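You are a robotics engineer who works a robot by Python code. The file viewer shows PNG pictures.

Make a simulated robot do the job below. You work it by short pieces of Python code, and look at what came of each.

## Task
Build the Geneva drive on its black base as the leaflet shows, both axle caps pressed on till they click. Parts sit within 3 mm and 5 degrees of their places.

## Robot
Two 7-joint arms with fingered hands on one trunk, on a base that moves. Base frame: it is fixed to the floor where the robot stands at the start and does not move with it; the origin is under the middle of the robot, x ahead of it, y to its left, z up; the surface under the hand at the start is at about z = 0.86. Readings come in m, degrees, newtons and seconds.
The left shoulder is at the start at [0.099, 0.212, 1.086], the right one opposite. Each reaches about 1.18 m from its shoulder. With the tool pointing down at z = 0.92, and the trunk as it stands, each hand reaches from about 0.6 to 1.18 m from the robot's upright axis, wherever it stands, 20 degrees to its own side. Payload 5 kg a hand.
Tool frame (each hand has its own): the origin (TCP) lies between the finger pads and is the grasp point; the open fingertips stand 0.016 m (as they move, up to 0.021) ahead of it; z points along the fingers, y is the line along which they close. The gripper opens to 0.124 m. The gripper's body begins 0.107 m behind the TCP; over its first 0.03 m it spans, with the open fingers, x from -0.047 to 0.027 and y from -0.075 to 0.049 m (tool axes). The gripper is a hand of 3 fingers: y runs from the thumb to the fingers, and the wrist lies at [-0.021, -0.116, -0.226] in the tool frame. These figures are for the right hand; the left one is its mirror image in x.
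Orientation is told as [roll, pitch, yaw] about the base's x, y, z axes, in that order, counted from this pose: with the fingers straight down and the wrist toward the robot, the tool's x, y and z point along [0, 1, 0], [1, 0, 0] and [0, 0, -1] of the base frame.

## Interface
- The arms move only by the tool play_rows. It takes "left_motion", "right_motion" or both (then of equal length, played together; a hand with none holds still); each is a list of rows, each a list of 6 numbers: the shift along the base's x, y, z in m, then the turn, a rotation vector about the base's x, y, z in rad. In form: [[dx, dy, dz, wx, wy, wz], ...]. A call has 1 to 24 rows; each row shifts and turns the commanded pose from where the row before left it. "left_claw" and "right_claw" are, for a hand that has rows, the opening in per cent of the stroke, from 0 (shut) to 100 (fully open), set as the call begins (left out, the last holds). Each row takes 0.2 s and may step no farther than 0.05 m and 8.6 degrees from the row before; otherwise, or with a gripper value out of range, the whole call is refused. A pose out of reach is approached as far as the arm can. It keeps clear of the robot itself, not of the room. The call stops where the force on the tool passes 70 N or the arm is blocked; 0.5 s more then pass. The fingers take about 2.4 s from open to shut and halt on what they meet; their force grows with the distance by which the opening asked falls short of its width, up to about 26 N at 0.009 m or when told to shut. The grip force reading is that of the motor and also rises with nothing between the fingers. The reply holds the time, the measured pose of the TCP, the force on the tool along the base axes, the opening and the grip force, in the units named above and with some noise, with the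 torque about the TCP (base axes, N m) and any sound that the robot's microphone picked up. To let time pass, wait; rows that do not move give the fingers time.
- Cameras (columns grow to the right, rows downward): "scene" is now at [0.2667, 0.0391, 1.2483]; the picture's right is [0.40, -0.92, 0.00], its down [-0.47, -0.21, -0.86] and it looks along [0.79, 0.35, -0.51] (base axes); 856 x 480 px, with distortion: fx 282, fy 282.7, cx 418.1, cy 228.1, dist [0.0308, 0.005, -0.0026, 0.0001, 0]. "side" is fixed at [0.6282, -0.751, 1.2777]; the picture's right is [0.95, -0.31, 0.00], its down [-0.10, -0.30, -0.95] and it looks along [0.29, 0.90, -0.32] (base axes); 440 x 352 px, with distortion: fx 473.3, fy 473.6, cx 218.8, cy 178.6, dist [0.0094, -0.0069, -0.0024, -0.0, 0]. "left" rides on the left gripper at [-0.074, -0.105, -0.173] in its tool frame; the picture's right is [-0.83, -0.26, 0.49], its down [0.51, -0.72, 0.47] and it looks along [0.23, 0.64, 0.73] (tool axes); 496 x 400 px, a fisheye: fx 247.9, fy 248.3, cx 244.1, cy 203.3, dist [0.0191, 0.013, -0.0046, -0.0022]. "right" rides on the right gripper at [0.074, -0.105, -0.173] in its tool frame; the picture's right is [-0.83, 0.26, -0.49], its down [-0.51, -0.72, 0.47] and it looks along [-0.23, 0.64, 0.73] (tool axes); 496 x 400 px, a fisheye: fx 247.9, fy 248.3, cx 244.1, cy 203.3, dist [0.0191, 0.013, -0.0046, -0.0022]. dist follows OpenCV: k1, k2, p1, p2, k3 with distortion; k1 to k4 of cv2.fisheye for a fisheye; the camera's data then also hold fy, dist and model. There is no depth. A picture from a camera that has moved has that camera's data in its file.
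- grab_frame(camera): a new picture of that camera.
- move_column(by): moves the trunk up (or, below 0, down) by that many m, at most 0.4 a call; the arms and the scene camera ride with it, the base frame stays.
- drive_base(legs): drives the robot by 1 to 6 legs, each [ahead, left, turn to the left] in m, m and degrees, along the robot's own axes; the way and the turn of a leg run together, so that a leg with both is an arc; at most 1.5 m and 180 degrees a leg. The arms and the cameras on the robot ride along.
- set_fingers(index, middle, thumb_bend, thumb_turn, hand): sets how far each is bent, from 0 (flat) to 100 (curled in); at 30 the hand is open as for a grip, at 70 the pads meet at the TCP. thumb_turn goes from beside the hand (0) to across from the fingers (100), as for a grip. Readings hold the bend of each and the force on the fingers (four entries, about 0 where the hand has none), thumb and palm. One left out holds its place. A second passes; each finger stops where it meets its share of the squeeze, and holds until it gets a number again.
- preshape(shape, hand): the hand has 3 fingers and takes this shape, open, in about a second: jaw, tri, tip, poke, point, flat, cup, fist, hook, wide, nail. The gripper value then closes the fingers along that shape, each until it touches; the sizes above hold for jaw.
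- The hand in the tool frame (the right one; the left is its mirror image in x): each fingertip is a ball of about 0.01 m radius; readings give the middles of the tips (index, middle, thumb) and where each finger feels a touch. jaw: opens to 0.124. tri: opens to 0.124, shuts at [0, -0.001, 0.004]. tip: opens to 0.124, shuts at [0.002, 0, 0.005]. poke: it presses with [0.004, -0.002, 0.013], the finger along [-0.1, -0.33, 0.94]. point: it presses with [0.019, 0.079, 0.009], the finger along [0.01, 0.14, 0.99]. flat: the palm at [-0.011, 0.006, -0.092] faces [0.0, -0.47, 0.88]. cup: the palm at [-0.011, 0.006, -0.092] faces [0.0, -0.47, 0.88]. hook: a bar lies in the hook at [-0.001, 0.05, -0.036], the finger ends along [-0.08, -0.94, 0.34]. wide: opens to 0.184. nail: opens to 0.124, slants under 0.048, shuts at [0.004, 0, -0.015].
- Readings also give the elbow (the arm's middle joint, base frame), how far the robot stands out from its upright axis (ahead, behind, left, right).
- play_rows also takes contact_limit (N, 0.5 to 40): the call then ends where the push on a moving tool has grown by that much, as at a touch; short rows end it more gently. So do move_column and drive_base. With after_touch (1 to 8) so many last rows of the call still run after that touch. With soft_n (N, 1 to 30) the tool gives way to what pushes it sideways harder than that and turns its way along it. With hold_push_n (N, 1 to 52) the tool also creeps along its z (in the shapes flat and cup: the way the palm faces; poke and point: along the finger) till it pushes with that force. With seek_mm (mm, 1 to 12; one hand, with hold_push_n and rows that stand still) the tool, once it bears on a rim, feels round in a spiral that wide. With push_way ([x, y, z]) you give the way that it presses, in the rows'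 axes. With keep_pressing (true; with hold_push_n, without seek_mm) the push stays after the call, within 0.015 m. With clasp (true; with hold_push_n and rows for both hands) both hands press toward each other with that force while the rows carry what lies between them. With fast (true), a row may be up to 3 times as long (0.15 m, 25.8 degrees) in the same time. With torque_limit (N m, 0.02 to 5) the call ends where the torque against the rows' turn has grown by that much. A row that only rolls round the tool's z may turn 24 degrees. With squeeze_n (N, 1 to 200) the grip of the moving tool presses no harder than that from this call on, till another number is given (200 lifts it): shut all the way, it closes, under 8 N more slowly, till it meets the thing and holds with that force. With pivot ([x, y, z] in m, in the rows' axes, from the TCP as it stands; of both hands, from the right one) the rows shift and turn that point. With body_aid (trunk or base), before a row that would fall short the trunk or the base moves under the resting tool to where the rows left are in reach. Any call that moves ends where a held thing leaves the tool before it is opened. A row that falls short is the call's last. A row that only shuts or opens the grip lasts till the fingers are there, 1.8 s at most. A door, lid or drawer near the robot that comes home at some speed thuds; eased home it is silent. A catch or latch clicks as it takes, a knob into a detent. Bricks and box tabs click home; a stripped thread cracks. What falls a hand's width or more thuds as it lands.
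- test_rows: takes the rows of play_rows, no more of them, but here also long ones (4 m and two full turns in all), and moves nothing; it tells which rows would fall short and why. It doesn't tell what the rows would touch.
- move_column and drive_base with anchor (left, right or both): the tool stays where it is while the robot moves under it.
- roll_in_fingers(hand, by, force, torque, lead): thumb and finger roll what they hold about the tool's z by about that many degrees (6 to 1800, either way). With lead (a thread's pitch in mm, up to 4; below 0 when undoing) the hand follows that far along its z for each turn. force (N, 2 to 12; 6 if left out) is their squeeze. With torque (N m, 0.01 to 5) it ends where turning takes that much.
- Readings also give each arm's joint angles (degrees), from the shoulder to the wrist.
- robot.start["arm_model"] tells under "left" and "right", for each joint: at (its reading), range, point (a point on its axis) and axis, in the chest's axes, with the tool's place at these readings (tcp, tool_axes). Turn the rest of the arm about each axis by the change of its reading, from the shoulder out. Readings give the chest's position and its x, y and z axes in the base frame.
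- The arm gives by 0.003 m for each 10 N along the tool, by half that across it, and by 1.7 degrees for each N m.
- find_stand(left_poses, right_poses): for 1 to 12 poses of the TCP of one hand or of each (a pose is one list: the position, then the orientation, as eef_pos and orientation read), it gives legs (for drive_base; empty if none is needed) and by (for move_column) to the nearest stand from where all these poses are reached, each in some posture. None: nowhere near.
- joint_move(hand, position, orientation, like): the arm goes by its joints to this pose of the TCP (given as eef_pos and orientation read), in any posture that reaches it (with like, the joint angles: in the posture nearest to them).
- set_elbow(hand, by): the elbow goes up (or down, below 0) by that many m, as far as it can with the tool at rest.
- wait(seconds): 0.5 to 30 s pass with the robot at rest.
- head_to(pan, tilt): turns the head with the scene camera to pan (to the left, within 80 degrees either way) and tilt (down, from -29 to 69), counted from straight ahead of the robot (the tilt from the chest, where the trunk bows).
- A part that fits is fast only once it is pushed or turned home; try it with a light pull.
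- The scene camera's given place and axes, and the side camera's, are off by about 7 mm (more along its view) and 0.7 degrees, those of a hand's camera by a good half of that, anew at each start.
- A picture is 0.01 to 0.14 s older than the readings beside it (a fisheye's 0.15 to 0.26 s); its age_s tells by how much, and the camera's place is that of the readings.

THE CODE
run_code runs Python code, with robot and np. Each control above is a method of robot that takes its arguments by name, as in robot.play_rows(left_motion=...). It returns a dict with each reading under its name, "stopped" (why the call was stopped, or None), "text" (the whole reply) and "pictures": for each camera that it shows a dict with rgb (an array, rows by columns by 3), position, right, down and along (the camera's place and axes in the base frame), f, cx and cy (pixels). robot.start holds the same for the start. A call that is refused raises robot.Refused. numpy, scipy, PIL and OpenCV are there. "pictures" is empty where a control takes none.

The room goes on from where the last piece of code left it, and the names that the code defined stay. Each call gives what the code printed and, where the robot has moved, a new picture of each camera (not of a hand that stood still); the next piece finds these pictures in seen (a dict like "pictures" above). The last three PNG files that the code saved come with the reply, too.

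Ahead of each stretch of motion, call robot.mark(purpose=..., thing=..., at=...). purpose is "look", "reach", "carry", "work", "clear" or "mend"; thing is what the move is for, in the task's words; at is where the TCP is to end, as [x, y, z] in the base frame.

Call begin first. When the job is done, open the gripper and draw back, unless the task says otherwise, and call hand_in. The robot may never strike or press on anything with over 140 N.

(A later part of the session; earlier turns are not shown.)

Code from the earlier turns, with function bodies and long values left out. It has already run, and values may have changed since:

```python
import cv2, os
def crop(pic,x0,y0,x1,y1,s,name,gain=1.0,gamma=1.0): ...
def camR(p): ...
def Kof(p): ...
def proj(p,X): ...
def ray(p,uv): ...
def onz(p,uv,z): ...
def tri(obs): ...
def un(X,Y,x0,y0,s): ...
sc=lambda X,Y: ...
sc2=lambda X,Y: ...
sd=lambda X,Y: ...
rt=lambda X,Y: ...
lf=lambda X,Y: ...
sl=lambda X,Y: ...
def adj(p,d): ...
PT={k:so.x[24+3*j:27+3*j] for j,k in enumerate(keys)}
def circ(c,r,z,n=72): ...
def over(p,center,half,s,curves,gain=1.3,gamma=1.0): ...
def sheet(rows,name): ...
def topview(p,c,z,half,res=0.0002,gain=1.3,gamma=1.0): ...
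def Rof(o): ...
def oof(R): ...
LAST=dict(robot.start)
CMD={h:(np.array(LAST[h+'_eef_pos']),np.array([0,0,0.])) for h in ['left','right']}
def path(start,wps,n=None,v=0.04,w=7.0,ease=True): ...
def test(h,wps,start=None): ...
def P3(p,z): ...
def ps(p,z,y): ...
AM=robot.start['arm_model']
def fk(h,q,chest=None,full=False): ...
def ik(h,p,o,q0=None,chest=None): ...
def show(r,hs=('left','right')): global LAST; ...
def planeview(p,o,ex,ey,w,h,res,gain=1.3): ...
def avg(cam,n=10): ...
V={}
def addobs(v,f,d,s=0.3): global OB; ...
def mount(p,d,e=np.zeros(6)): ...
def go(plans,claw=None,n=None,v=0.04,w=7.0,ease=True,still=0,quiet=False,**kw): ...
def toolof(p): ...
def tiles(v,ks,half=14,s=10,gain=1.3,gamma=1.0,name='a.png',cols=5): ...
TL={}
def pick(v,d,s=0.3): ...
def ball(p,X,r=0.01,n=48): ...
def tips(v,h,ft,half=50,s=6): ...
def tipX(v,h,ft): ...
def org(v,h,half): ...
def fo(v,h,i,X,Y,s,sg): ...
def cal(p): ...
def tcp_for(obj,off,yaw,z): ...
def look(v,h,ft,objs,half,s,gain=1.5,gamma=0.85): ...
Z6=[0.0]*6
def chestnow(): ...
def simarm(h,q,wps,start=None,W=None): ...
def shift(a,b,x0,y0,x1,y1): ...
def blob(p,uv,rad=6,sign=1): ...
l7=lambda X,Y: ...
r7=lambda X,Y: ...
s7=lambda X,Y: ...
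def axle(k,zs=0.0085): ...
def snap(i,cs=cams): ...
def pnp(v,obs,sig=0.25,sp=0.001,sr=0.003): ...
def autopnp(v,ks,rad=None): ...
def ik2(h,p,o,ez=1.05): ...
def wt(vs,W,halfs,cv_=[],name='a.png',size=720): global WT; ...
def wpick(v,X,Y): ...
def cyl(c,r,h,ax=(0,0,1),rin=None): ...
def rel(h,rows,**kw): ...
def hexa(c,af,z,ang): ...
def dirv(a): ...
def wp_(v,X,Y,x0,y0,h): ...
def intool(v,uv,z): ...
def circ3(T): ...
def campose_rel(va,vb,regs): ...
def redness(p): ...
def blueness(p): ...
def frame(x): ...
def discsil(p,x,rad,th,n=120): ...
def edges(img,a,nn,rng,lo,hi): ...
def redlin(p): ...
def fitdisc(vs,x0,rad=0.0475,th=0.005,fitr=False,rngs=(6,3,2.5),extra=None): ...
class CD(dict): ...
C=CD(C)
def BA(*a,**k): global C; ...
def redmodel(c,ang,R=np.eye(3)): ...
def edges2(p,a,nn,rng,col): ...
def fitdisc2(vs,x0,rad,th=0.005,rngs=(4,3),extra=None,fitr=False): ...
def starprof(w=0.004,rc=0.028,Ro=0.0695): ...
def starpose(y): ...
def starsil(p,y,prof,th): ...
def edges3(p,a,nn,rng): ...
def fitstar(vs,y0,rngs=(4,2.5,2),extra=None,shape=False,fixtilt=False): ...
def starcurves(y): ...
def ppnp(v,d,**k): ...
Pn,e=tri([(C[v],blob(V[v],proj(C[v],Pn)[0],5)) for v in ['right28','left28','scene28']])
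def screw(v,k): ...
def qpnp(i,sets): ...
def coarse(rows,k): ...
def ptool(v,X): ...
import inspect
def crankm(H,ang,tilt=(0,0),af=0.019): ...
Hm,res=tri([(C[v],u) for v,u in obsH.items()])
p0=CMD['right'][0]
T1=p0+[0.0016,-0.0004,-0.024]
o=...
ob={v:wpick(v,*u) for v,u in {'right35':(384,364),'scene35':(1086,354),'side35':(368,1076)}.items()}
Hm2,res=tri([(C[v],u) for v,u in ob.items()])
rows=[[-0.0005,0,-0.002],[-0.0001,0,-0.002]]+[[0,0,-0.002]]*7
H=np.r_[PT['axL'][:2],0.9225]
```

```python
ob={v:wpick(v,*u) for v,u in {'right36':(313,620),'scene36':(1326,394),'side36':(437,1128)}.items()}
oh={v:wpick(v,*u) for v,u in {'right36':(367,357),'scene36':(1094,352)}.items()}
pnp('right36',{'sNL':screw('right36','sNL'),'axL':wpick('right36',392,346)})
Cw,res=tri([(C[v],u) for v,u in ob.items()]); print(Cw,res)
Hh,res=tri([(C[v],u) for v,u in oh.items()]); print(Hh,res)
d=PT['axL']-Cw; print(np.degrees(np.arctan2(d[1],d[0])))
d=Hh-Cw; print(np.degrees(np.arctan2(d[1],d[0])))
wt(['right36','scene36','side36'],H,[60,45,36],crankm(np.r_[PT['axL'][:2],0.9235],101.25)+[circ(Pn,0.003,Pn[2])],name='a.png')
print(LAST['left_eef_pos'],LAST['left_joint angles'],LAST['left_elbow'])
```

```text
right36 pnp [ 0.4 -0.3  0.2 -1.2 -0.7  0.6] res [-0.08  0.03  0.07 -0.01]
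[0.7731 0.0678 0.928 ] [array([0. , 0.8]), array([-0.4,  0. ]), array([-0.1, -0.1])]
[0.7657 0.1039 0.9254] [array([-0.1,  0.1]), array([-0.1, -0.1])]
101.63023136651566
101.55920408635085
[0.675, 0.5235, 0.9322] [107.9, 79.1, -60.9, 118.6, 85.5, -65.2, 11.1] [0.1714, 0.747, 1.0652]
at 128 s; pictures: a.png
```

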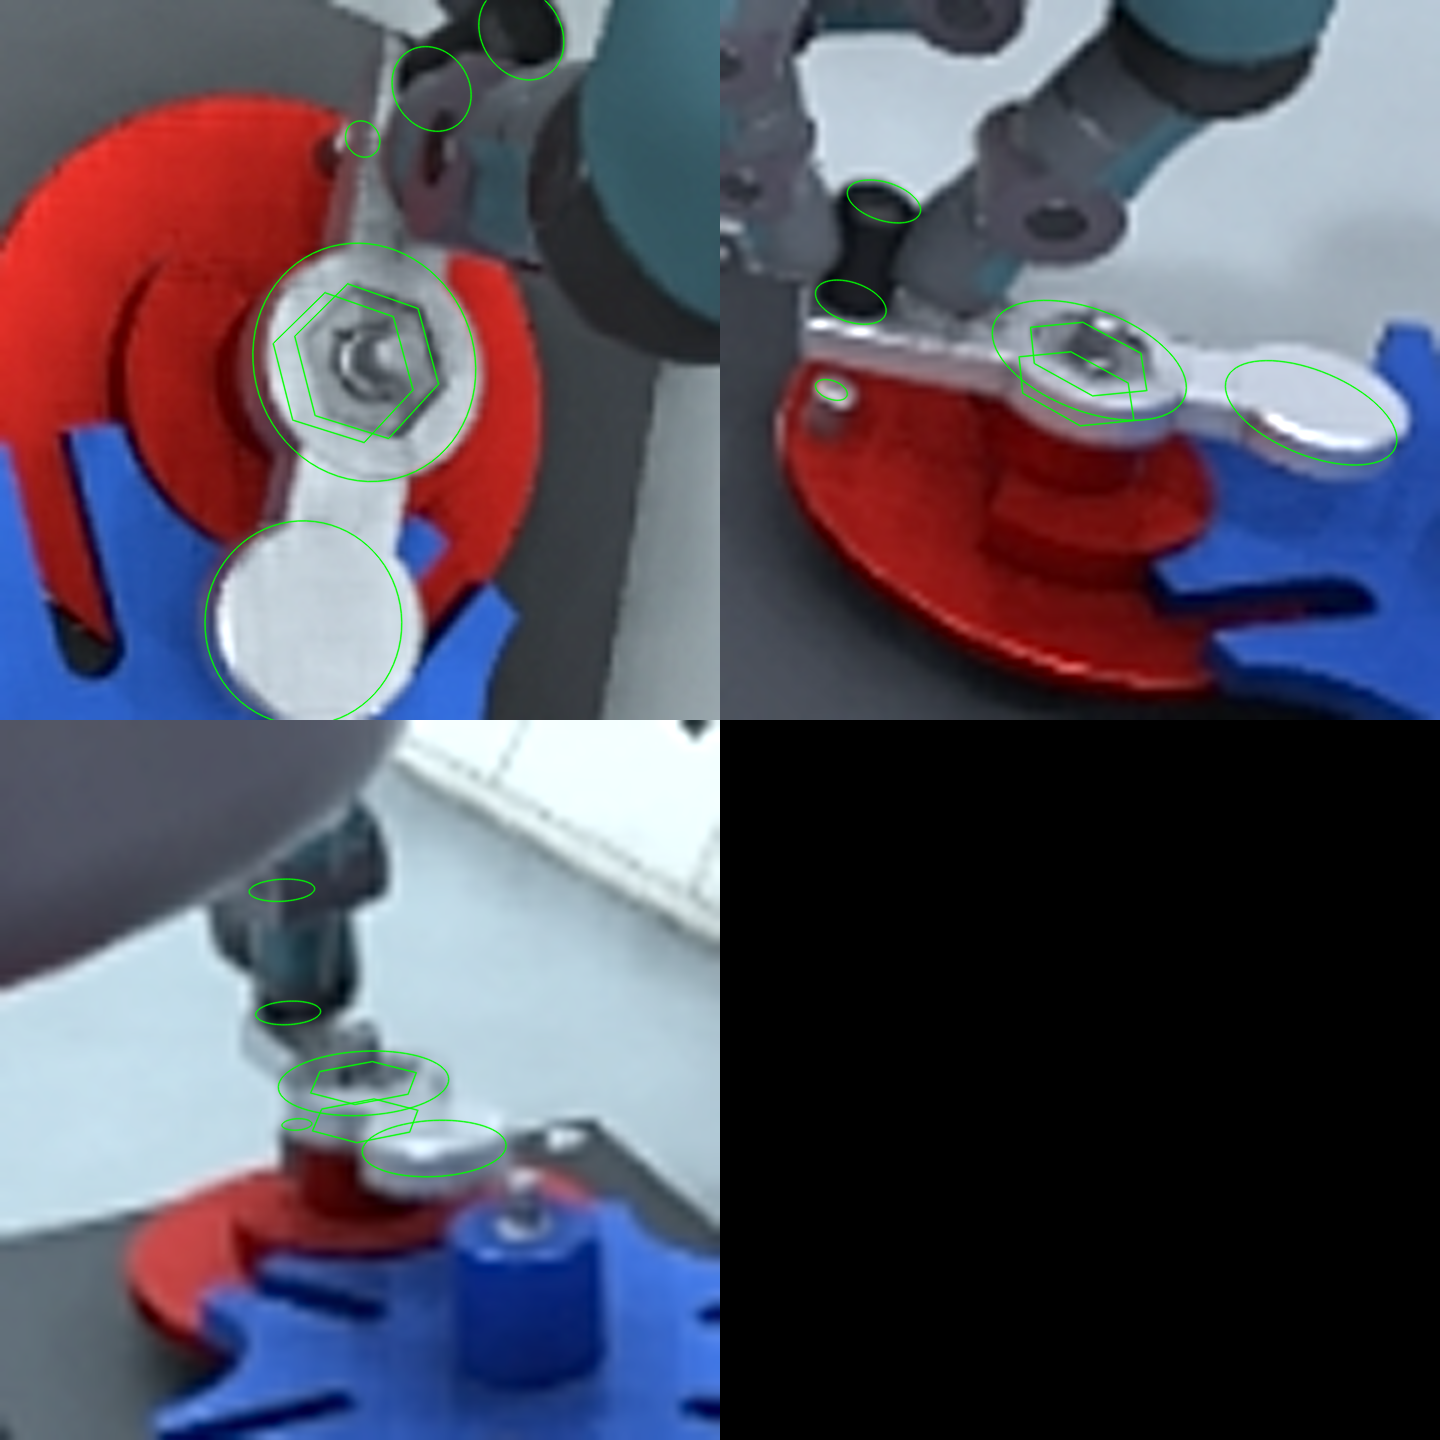

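```python
p0=CMD['right'][0]
robot.mark(purpose='clear',thing='crank',at=[p0[0],p0[1],0.99])
r=rel('right',[Z6]*3+[[0,0,z] for z in (0.003,0.006,0.01,0.012,0.01,0.005)]+[Z6],right_claw=17)
snap(37)
qpnp(37,dict(scene=['sNL','sFL','sNR'],side=['sNL','sFL','sNR','sFR']))
wt(['right37','scene37','side37'],H,[60,45,36],crankm(np.r_[PT['axL'][:2],0.9235],101.25)+[circ(Pn,0.003,Pn[2])],name='a.png')
wt(['right36','scene37','side37'],PT['cap1']-[0,0,0.006],[20,15,15],[],name='b.png')
```

```text
t 130.8 stopped None
  right_eef_pos: [0.7588, 0.1466, 0.992]
  right_orientation: [0.2, 0.5, 95.7]
  right_ft_force: [-0.3, 0.8, 0.3]
  right_ft_torque: [-0.02, 0.01, -0.01]
  right_gripper_width: 0.0224
  right_grip_force: 0.0
  right_shape: tip
  right_bend: [62.0, 93.0, 63.0, 100.0]
  right_finger forces: [0.0, 0.1, 0.0, 0.0, 0.1, 0.0]
  right_fingertips: [[0.0019, 0.0193, 0.005], [-0.0131, -0.0042, -0.0573], [-0.0006, -0.0212, 0.0028]]
  right_joint angles: [146.7, 43.2, -100.6, 106.4, 121.7, -56.3, -28.2]
  right_elbow: [0.6258, -0.3735, 1.2162]
  right joints allow a turn about the tool's z of: [200.0, -150.0]
scene37 pnp [ 0.   0.1  0.1  0.1  0.2 -0.5] res [-0.03 -0.1  -0.01  0.08  0.02  0.02]
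side37 pnp [-0.3  0.4  0.2 -0.7 -0.2 -0.8] res [ 0.02  0.19  0.25  0.06 -0.15 -0.15 -0.1  -0.09]
at 131 s; pictures: scene, right, side, a.png, b.png
```

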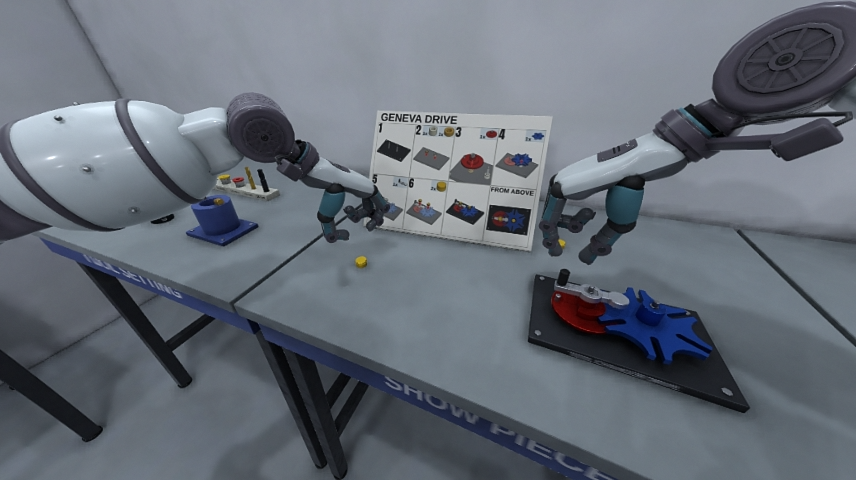

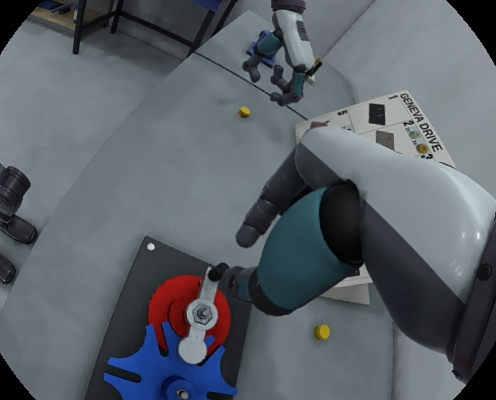

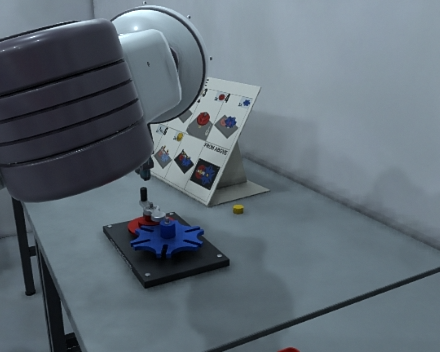

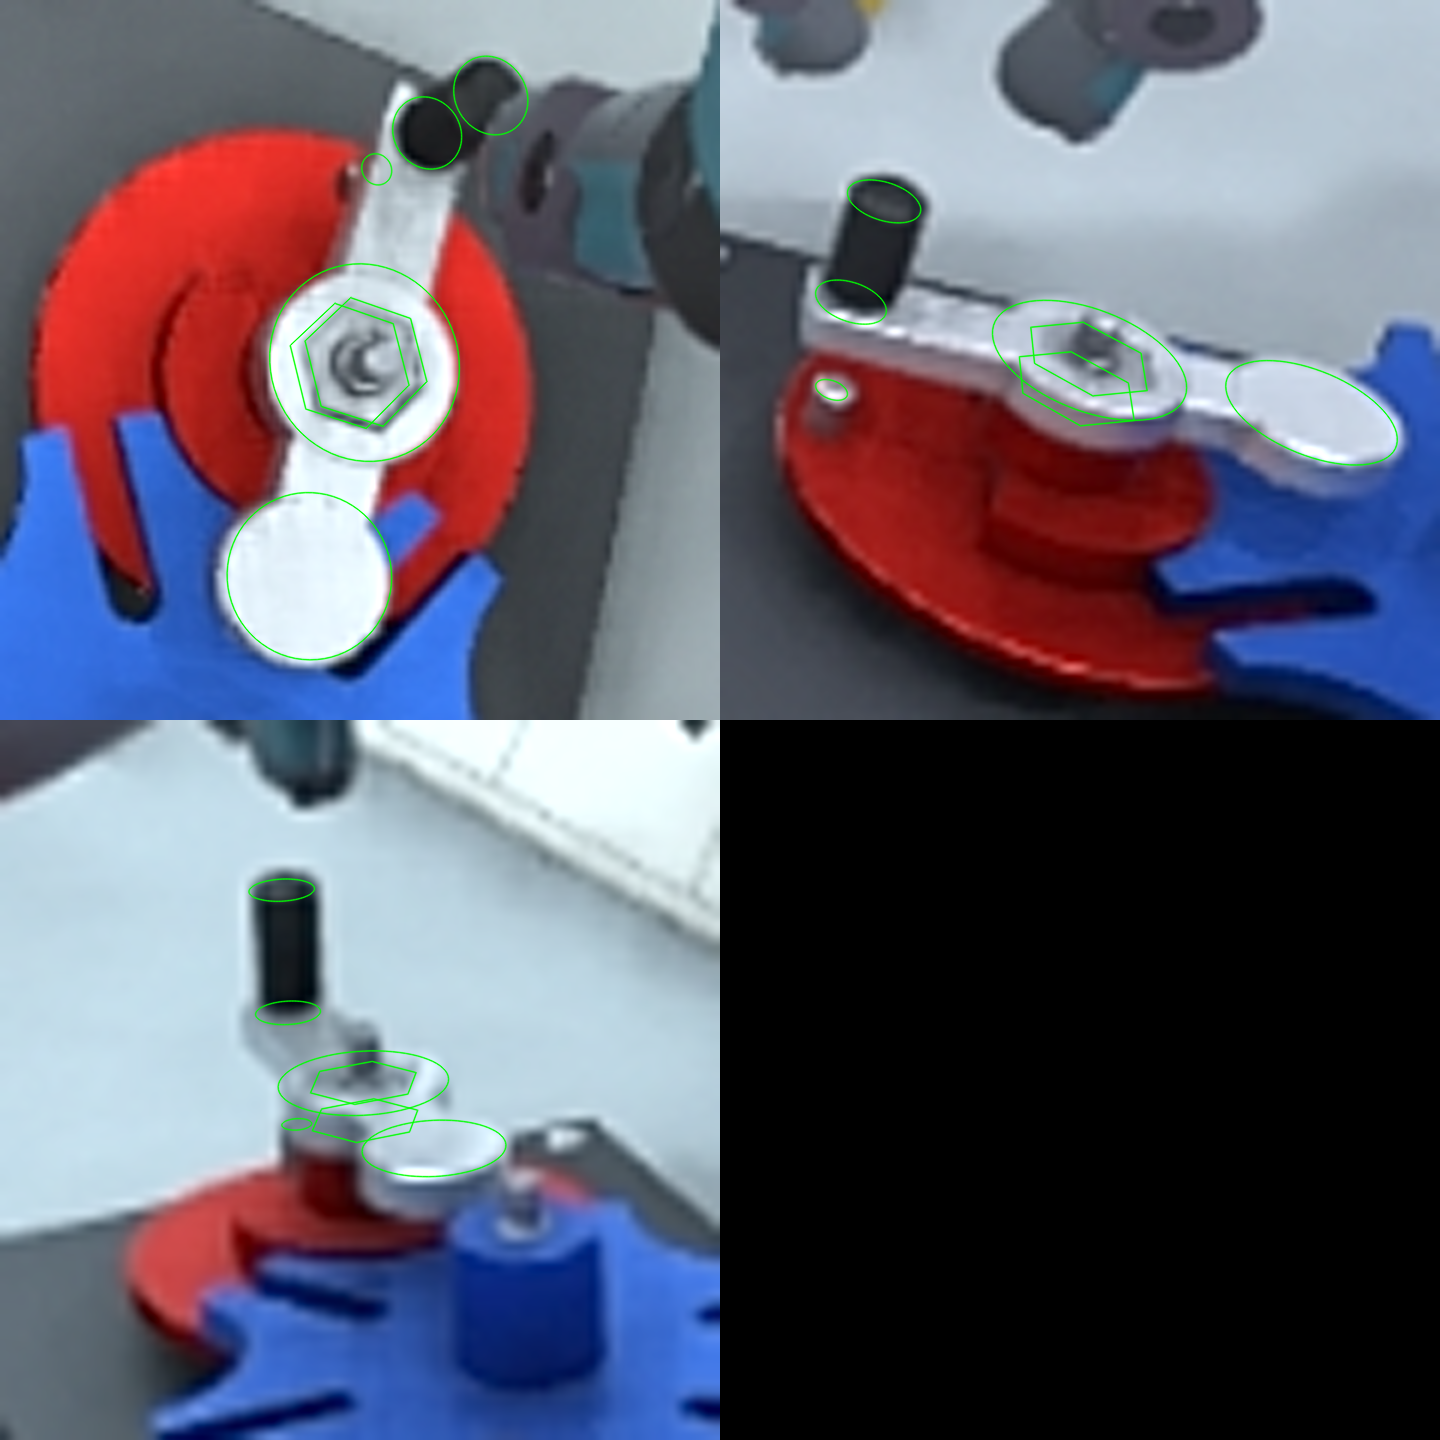

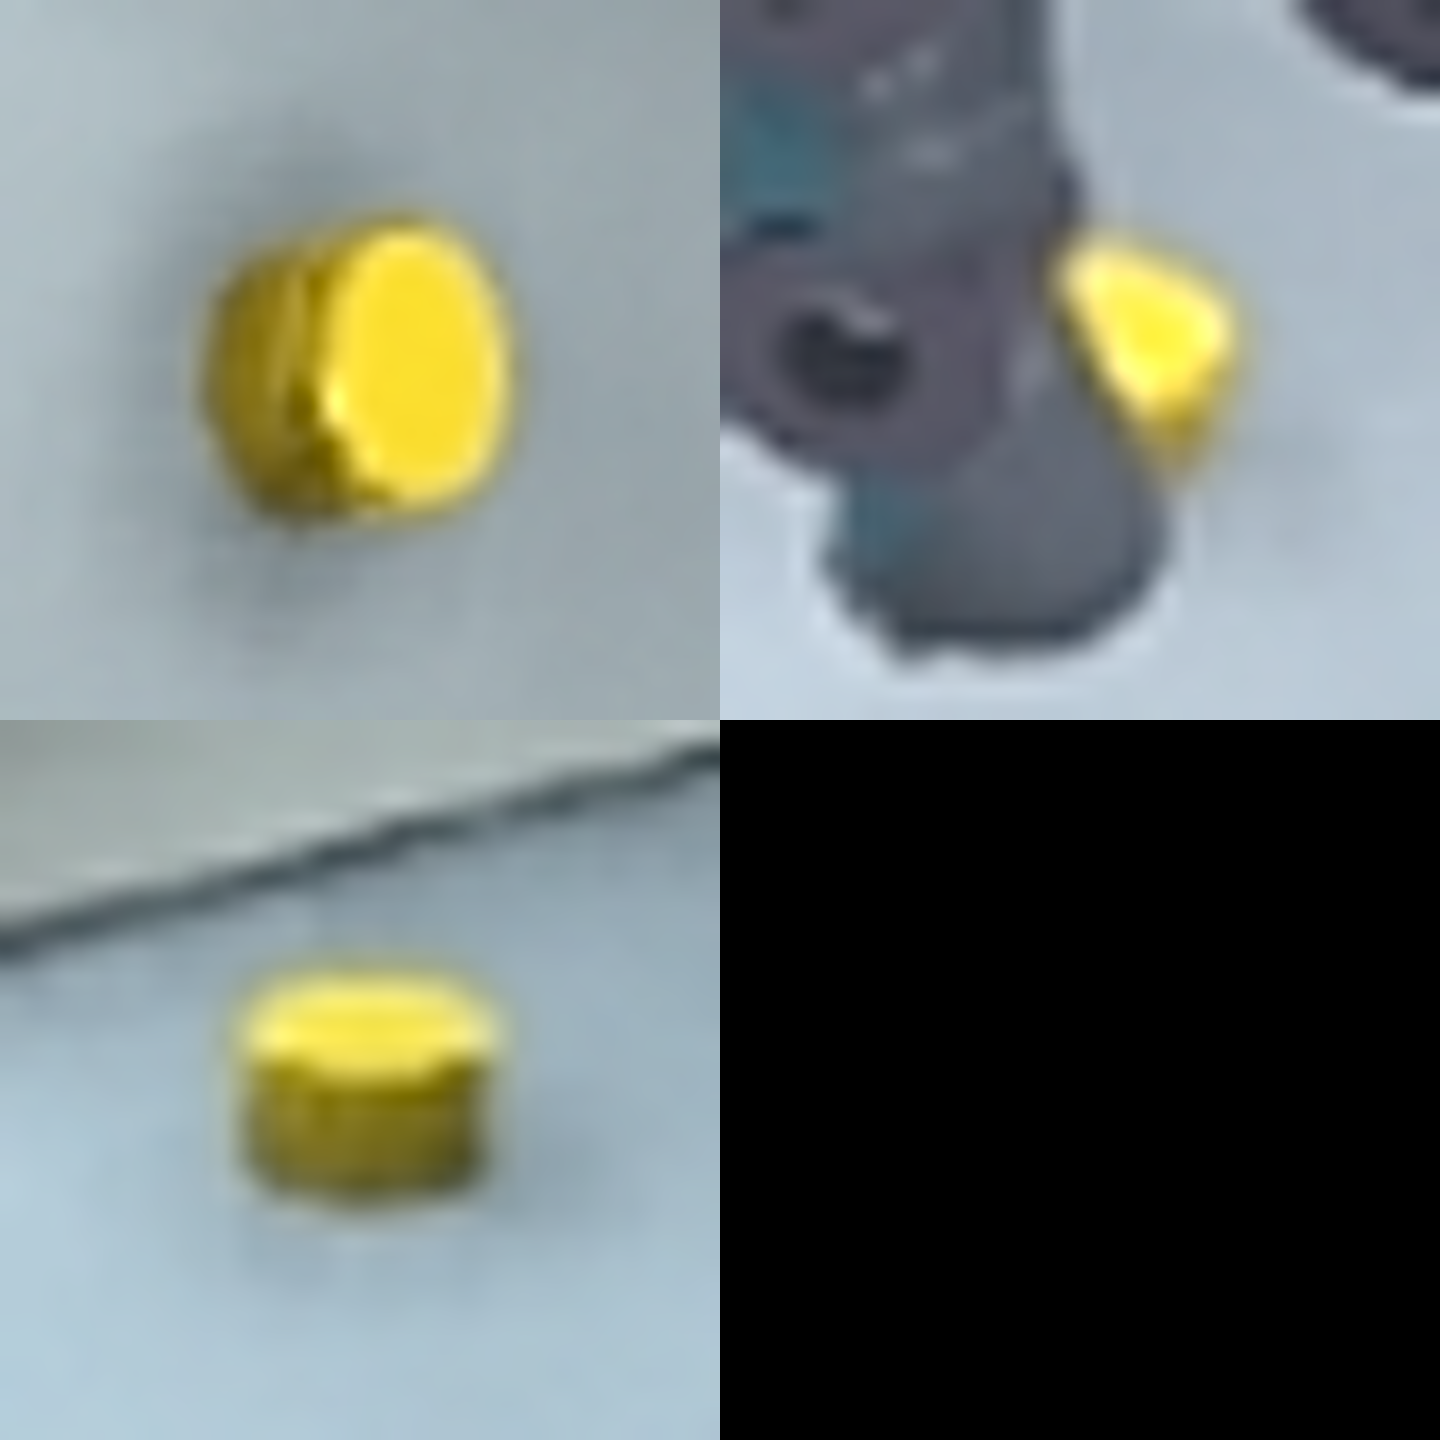

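```python
YR=25
T=tcp_for(PT['cap1'],(0.003,-0.0005),YR,0.895); print(T)
wps=[((0.86,0.143,0.988),[0,0,52]),((0.955,0.167,0.95),[0,0,28]),(T,[0,0,YR])]
T2=tcp_for(PT['axR'],(0.003,-0.0005),38,0.94)
test('right',wps+[(P3(T,0.855),[0,0,YR]),(P3(T,0.97),[0,0,YR]),(T2,[0,0,38])])
```

```text
[0.9753 0.1756 0.895 ]
right every row is in reach
right fingertips at the last pose, as now bent (base frame): [[0.798, 0.038, 0.936], [0.789, 0.011, 0.998], [0.767, 0.011, 0.938]]
at 131 s; pictures: scene, side
```

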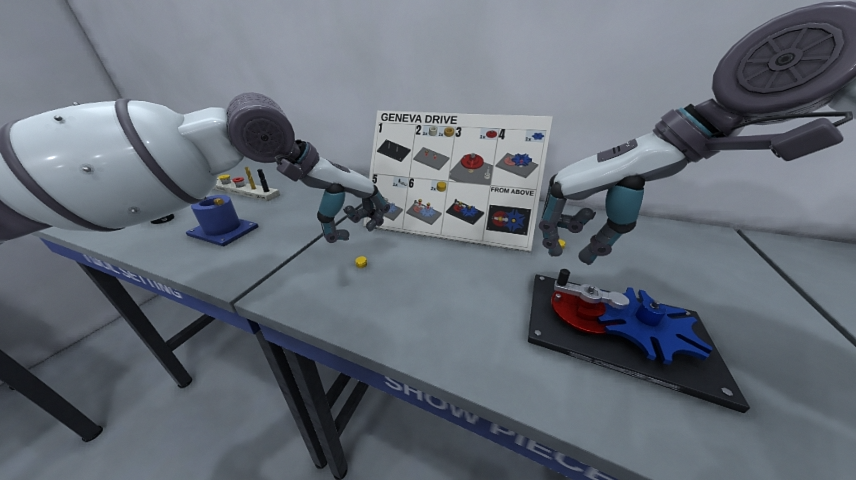

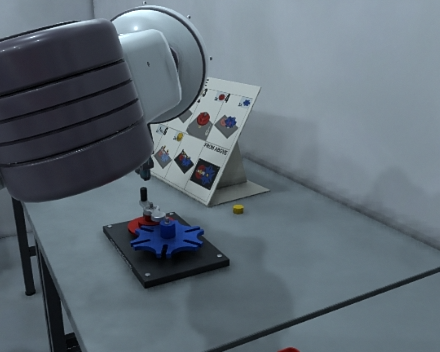

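```python
for o_ in simarm('right',LAST['right_joint angles'],wps+[(P3(T,0.855),[0,0,YR]),(P3(T,0.97),[0,0,YR]),(T2,[0,0,38])]): print(o_)
print(AM['right']['range'])
```

```text
(array([ 153.,   41., -111.,  104.,   96.,  -48.,   23.]), array([ 0.6182, -0.3608,  1.2542]), 0.0)
(array([ 149.,   32., -112.,   92.,   81.,  -53.,   50.]), array([ 0.6536, -0.2913,  1.2407]), 0.0)
(array([ 145.,   30., -113.,   89.,   76.,  -51.,   54.]), array([ 0.6686, -0.2714,  1.2124]), 0.0)
(array([ 142.,   29., -115.,   90.,   73.,  -49.,   57.]), array([ 0.6741, -0.2686,  1.1938]), 0.0)
(array([ 145.,   31., -105.,   88.,   79.,  -59.,   49.]), array([ 0.6644, -0.2794,  1.2189]), 0.0)
(array([ 149.,   58., -107.,  124.,   77.,  -57.,   45.]), array([ 0.5526, -0.4794,  1.1893]), 0.0)
[[-66.0, 170.0], [-23.0, 147.0], [-147.0, 147.0], [2.0, 144.0], [-164.0, 164.0], [-115.0, 115.0], [-172.0, 172.0]]
at 131 s; pictures: none, as the robot has not moved
```

```python
robot.mark(purpose='reach',thing='yellow axle cap',at=[T[0],T[1],0.856])
r=robot.preshape(shape='nail',hand='right'); show(r,())
r=go({'right':wps},claw={'right':31},n=18,still=3)
snap(38)
wt(['right38','scene38','side38'],PT['cap1']+[0,0,0.01],[60,45,45],cyl(PT['cap1'],0.012,0.013),name='a.png')
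```

```text
t 131.7 stopped None
t 136.1 stopped None
  right_eef_pos: [0.9748, 0.1742, 0.8951]
  right_orientation: [0.2, 0.0, 24.8]
  right_ft_force: [0.1, 0.8, -0.6]
  right_mean force: [0.01, 0.17, 0.12]
  right_ft_torque: [0.0, 0.0, -0.01]
  right_gripper_width: 0.0378
  right_grip_force: 0.0
  right_shape: nail
  right_bend: [69.0, 93.0, 50.0, 100.0]
  right_finger forces: [0.0, 0.0, 0.1, 0.1, 0.0, 0.0]
  right_fingertips: [[0.0036, 0.0292, -0.0142], [-0.0131, -0.0042, -0.0573], [0.0032, -0.0295, -0.0154]]
  right_joint angles: [145.2, 29.4, -114.8, 89.6, 76.9, -50.1, 55.1]
  right_elbow: [0.6708, -0.2702, 1.2193]
  right joints allow a turn about the tool's z of: [150.0, -130.0]
at 136 s; pictures: scene, right, side, a.png
```

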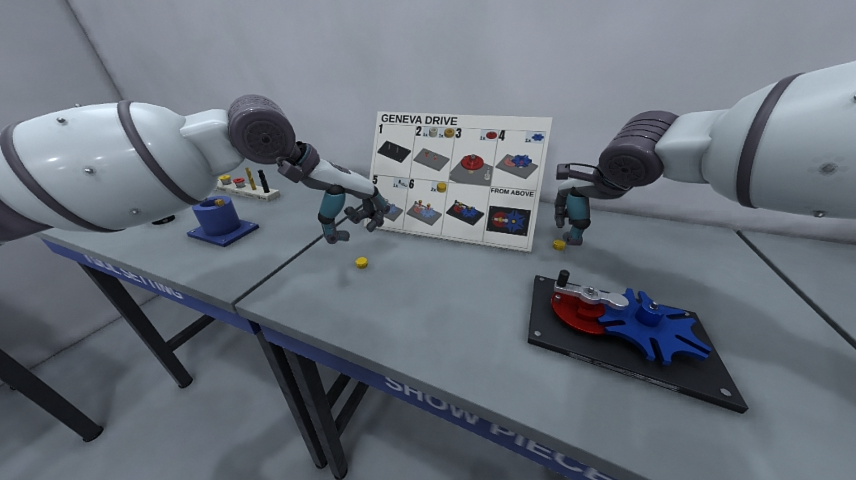

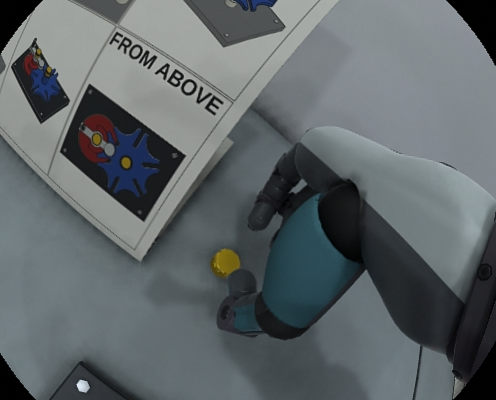

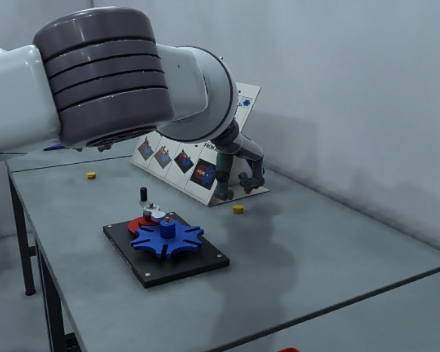

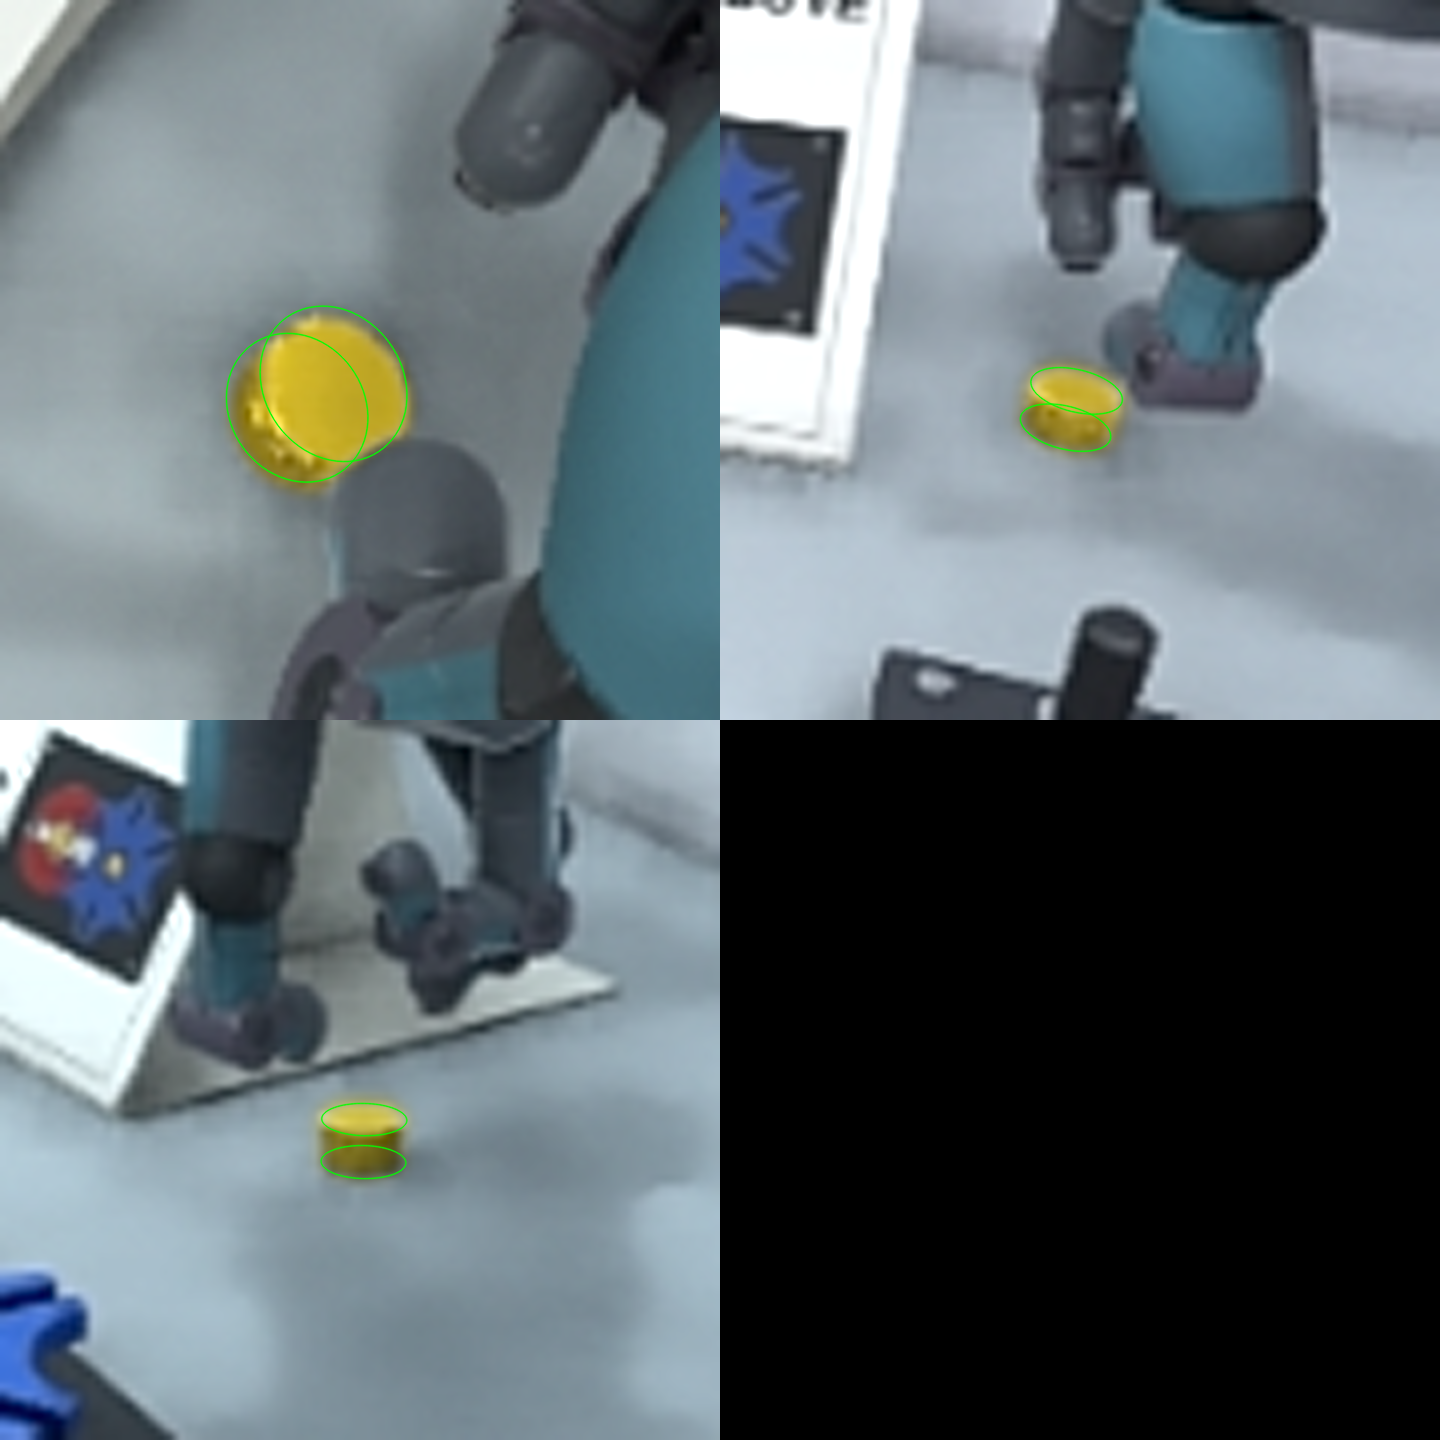

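```python
print(intool('right38',wpick('right38',337,389),0.873))
c=crop(V['right38']['rgb'],0,30,200,230,6,None,1.5,0.9); cv2.imwrite('b.png',cv2.cvtColor(c,cv2.COLOR_RGB2BGR))
```

```text
[0.0048 0.0003 0.0231]
at 136 s; pictures: b.png
```

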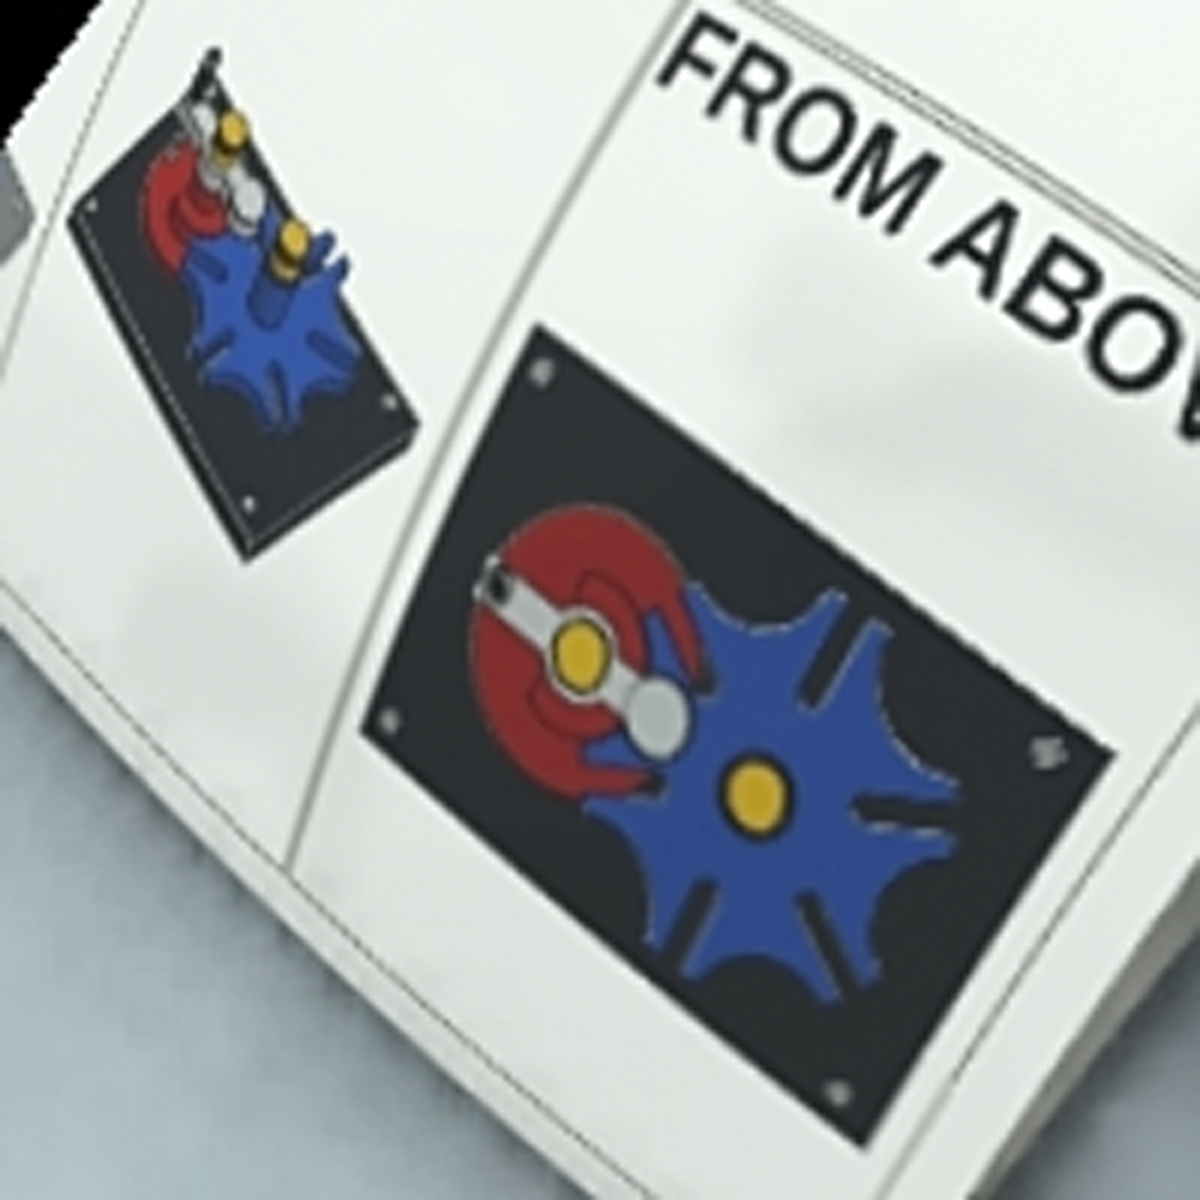

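```python
p0=CMD['right'][0]; T1=P3(p0+[-0.0003,0.0016,0],0.859)
r=go({'right':[(P3(T1,0.88),[0,0,YR]),(T1,[0,0,YR])]},n=8,still=3,contact_limit=4)
snap(39)
wt(['right39','scene39','side39'],PT['cap1'],[45,30,30],cyl(PT['cap1'],0.012,0.013),name='a.png')
```

```text
t 138.5 stopped None
  right_eef_pos: [0.9759, 0.1783, 0.8596]
  right_orientation: [0.2, 0.0, 24.8]
  right_ft_force: [-0.3, 0.5, 0.1]
  right_mean force: [-0.16, 0.12, -0.08]
  right_ft_torque: [-0.01, 0.02, -0.04]
  right_gripper_width: 0.0378
  right_grip_force: 0.1
  right_shape: nail
  right_bend: [69.0, 93.0, 50.0, 100.0]
  right_finger forces: [0.0, 0.0, 0.1, 0.1, 0.0, 0.1]
  right_fingertips: [[0.0036, 0.0292, -0.0142], [-0.0131, -0.0042, -0.0573], [0.0032, -0.0295, -0.0154]]
  right_joint angles: [143.1, 28.8, -115.8, 89.4, 74.1, -48.5, 57.2]
  right_elbow: [0.6725, -0.265, 1.201]
  right joints allow a turn about the tool's z of: [150.0, -130.0]
at 139 s; pictures: scene, right, side, a.png
```

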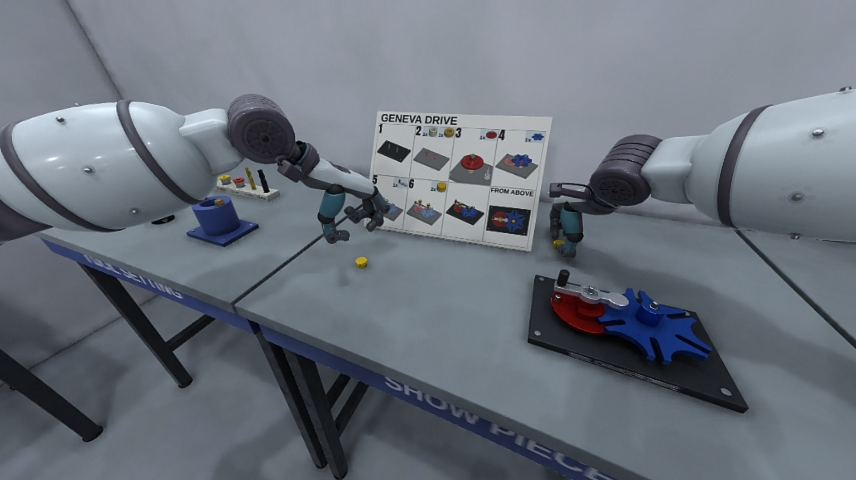

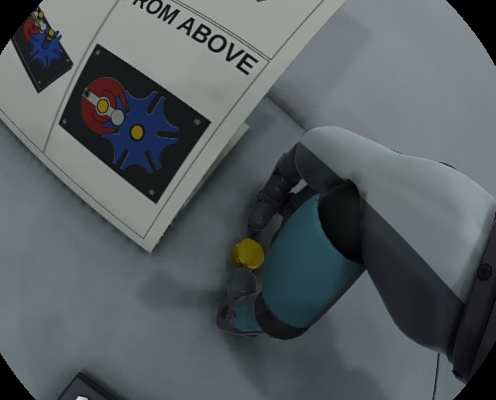

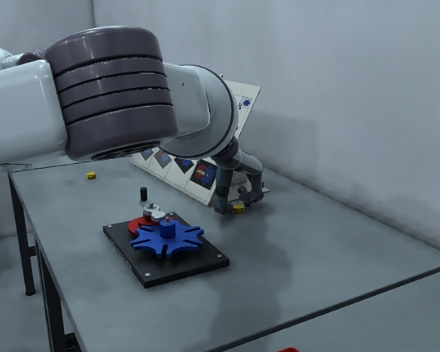

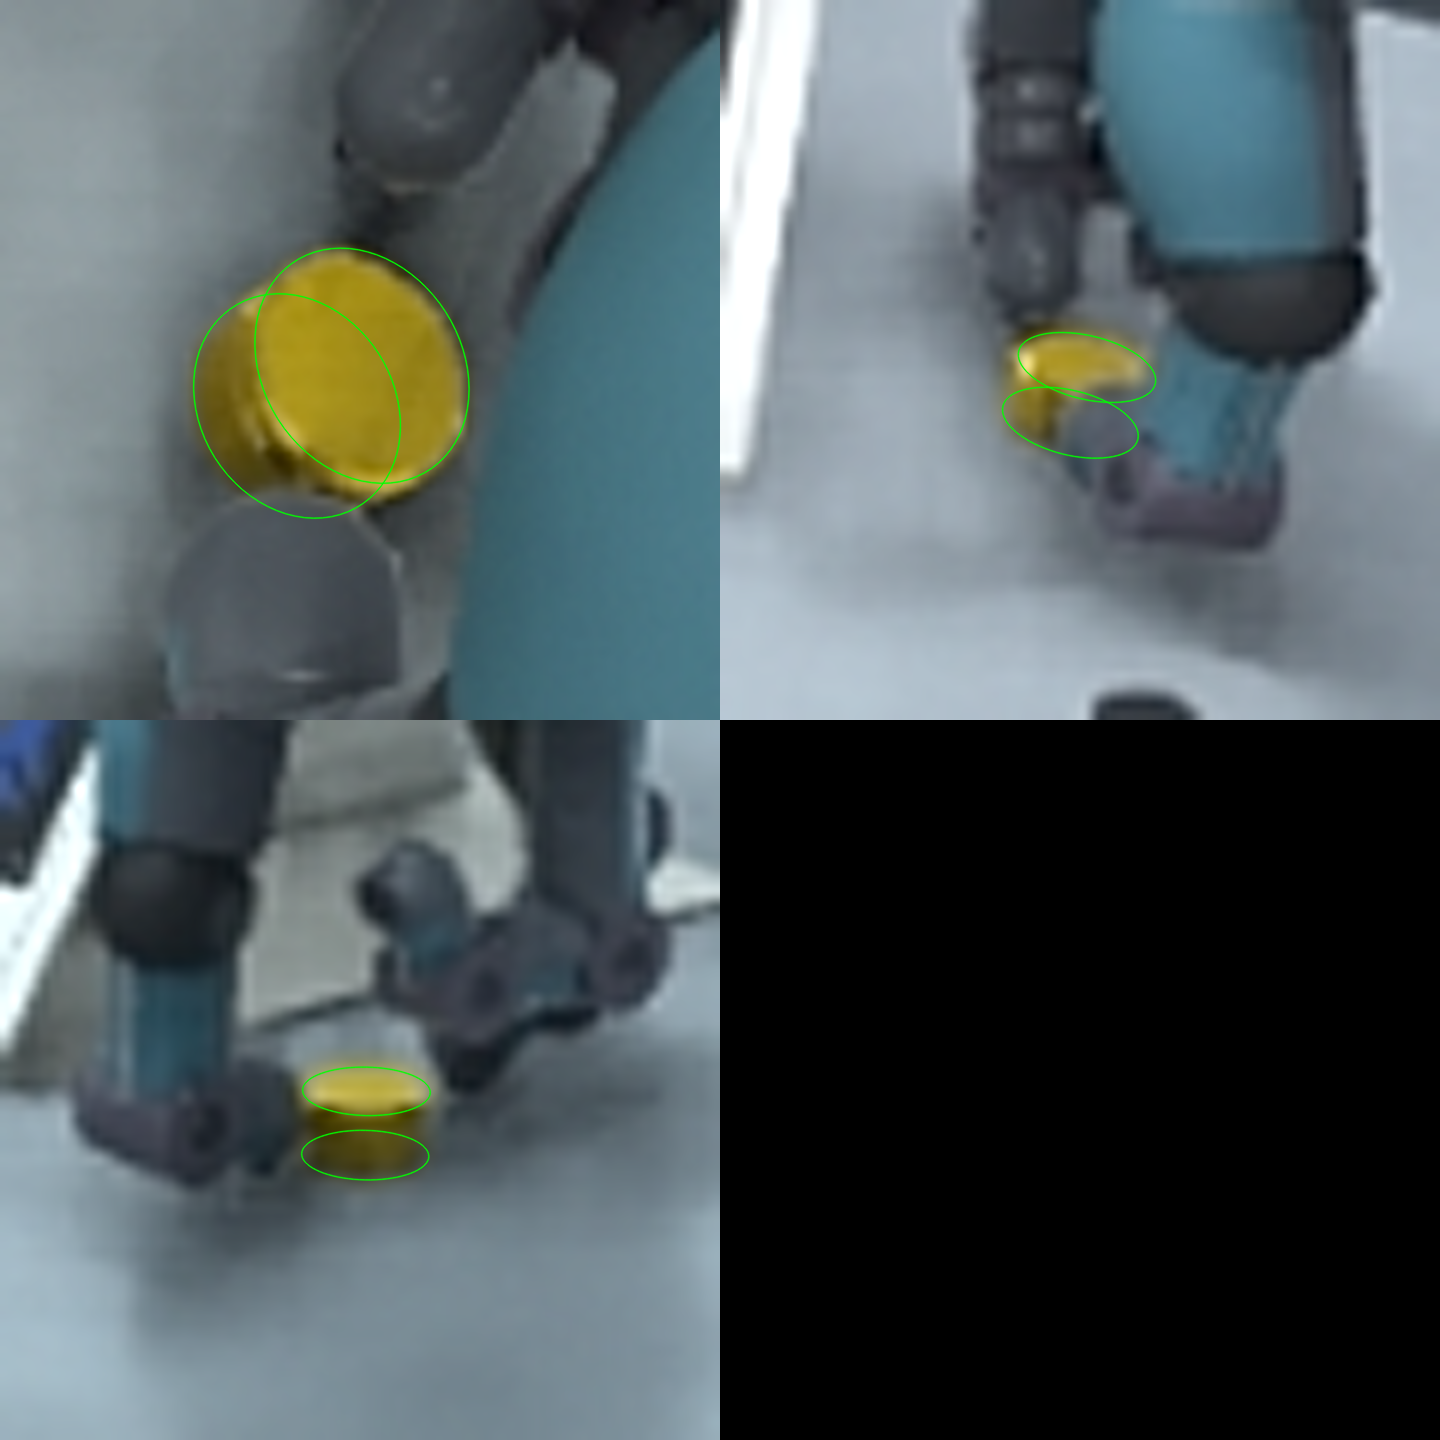

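```python
print(intool('right39',wpick('right39',360,370),0.873))
P,R=toolof(V['right39']); print(P)
tips=[P+R@np.array(t) for t in LAST['right_fingertips']]
wt(['right39','scene39','side39'],PT['cap1'],[45,30,30],[ball(C['right39'],tips[0],0.01),ball(C['right39'],tips[2],0.01)] if len(inspect.signature(ball).parameters)>=3 else [],name='a.png')
```

```text
[ 0.001  -0.0027 -0.0116]
[0.9754 0.1782 0.8614]
at 139 s; pictures: a.png
```

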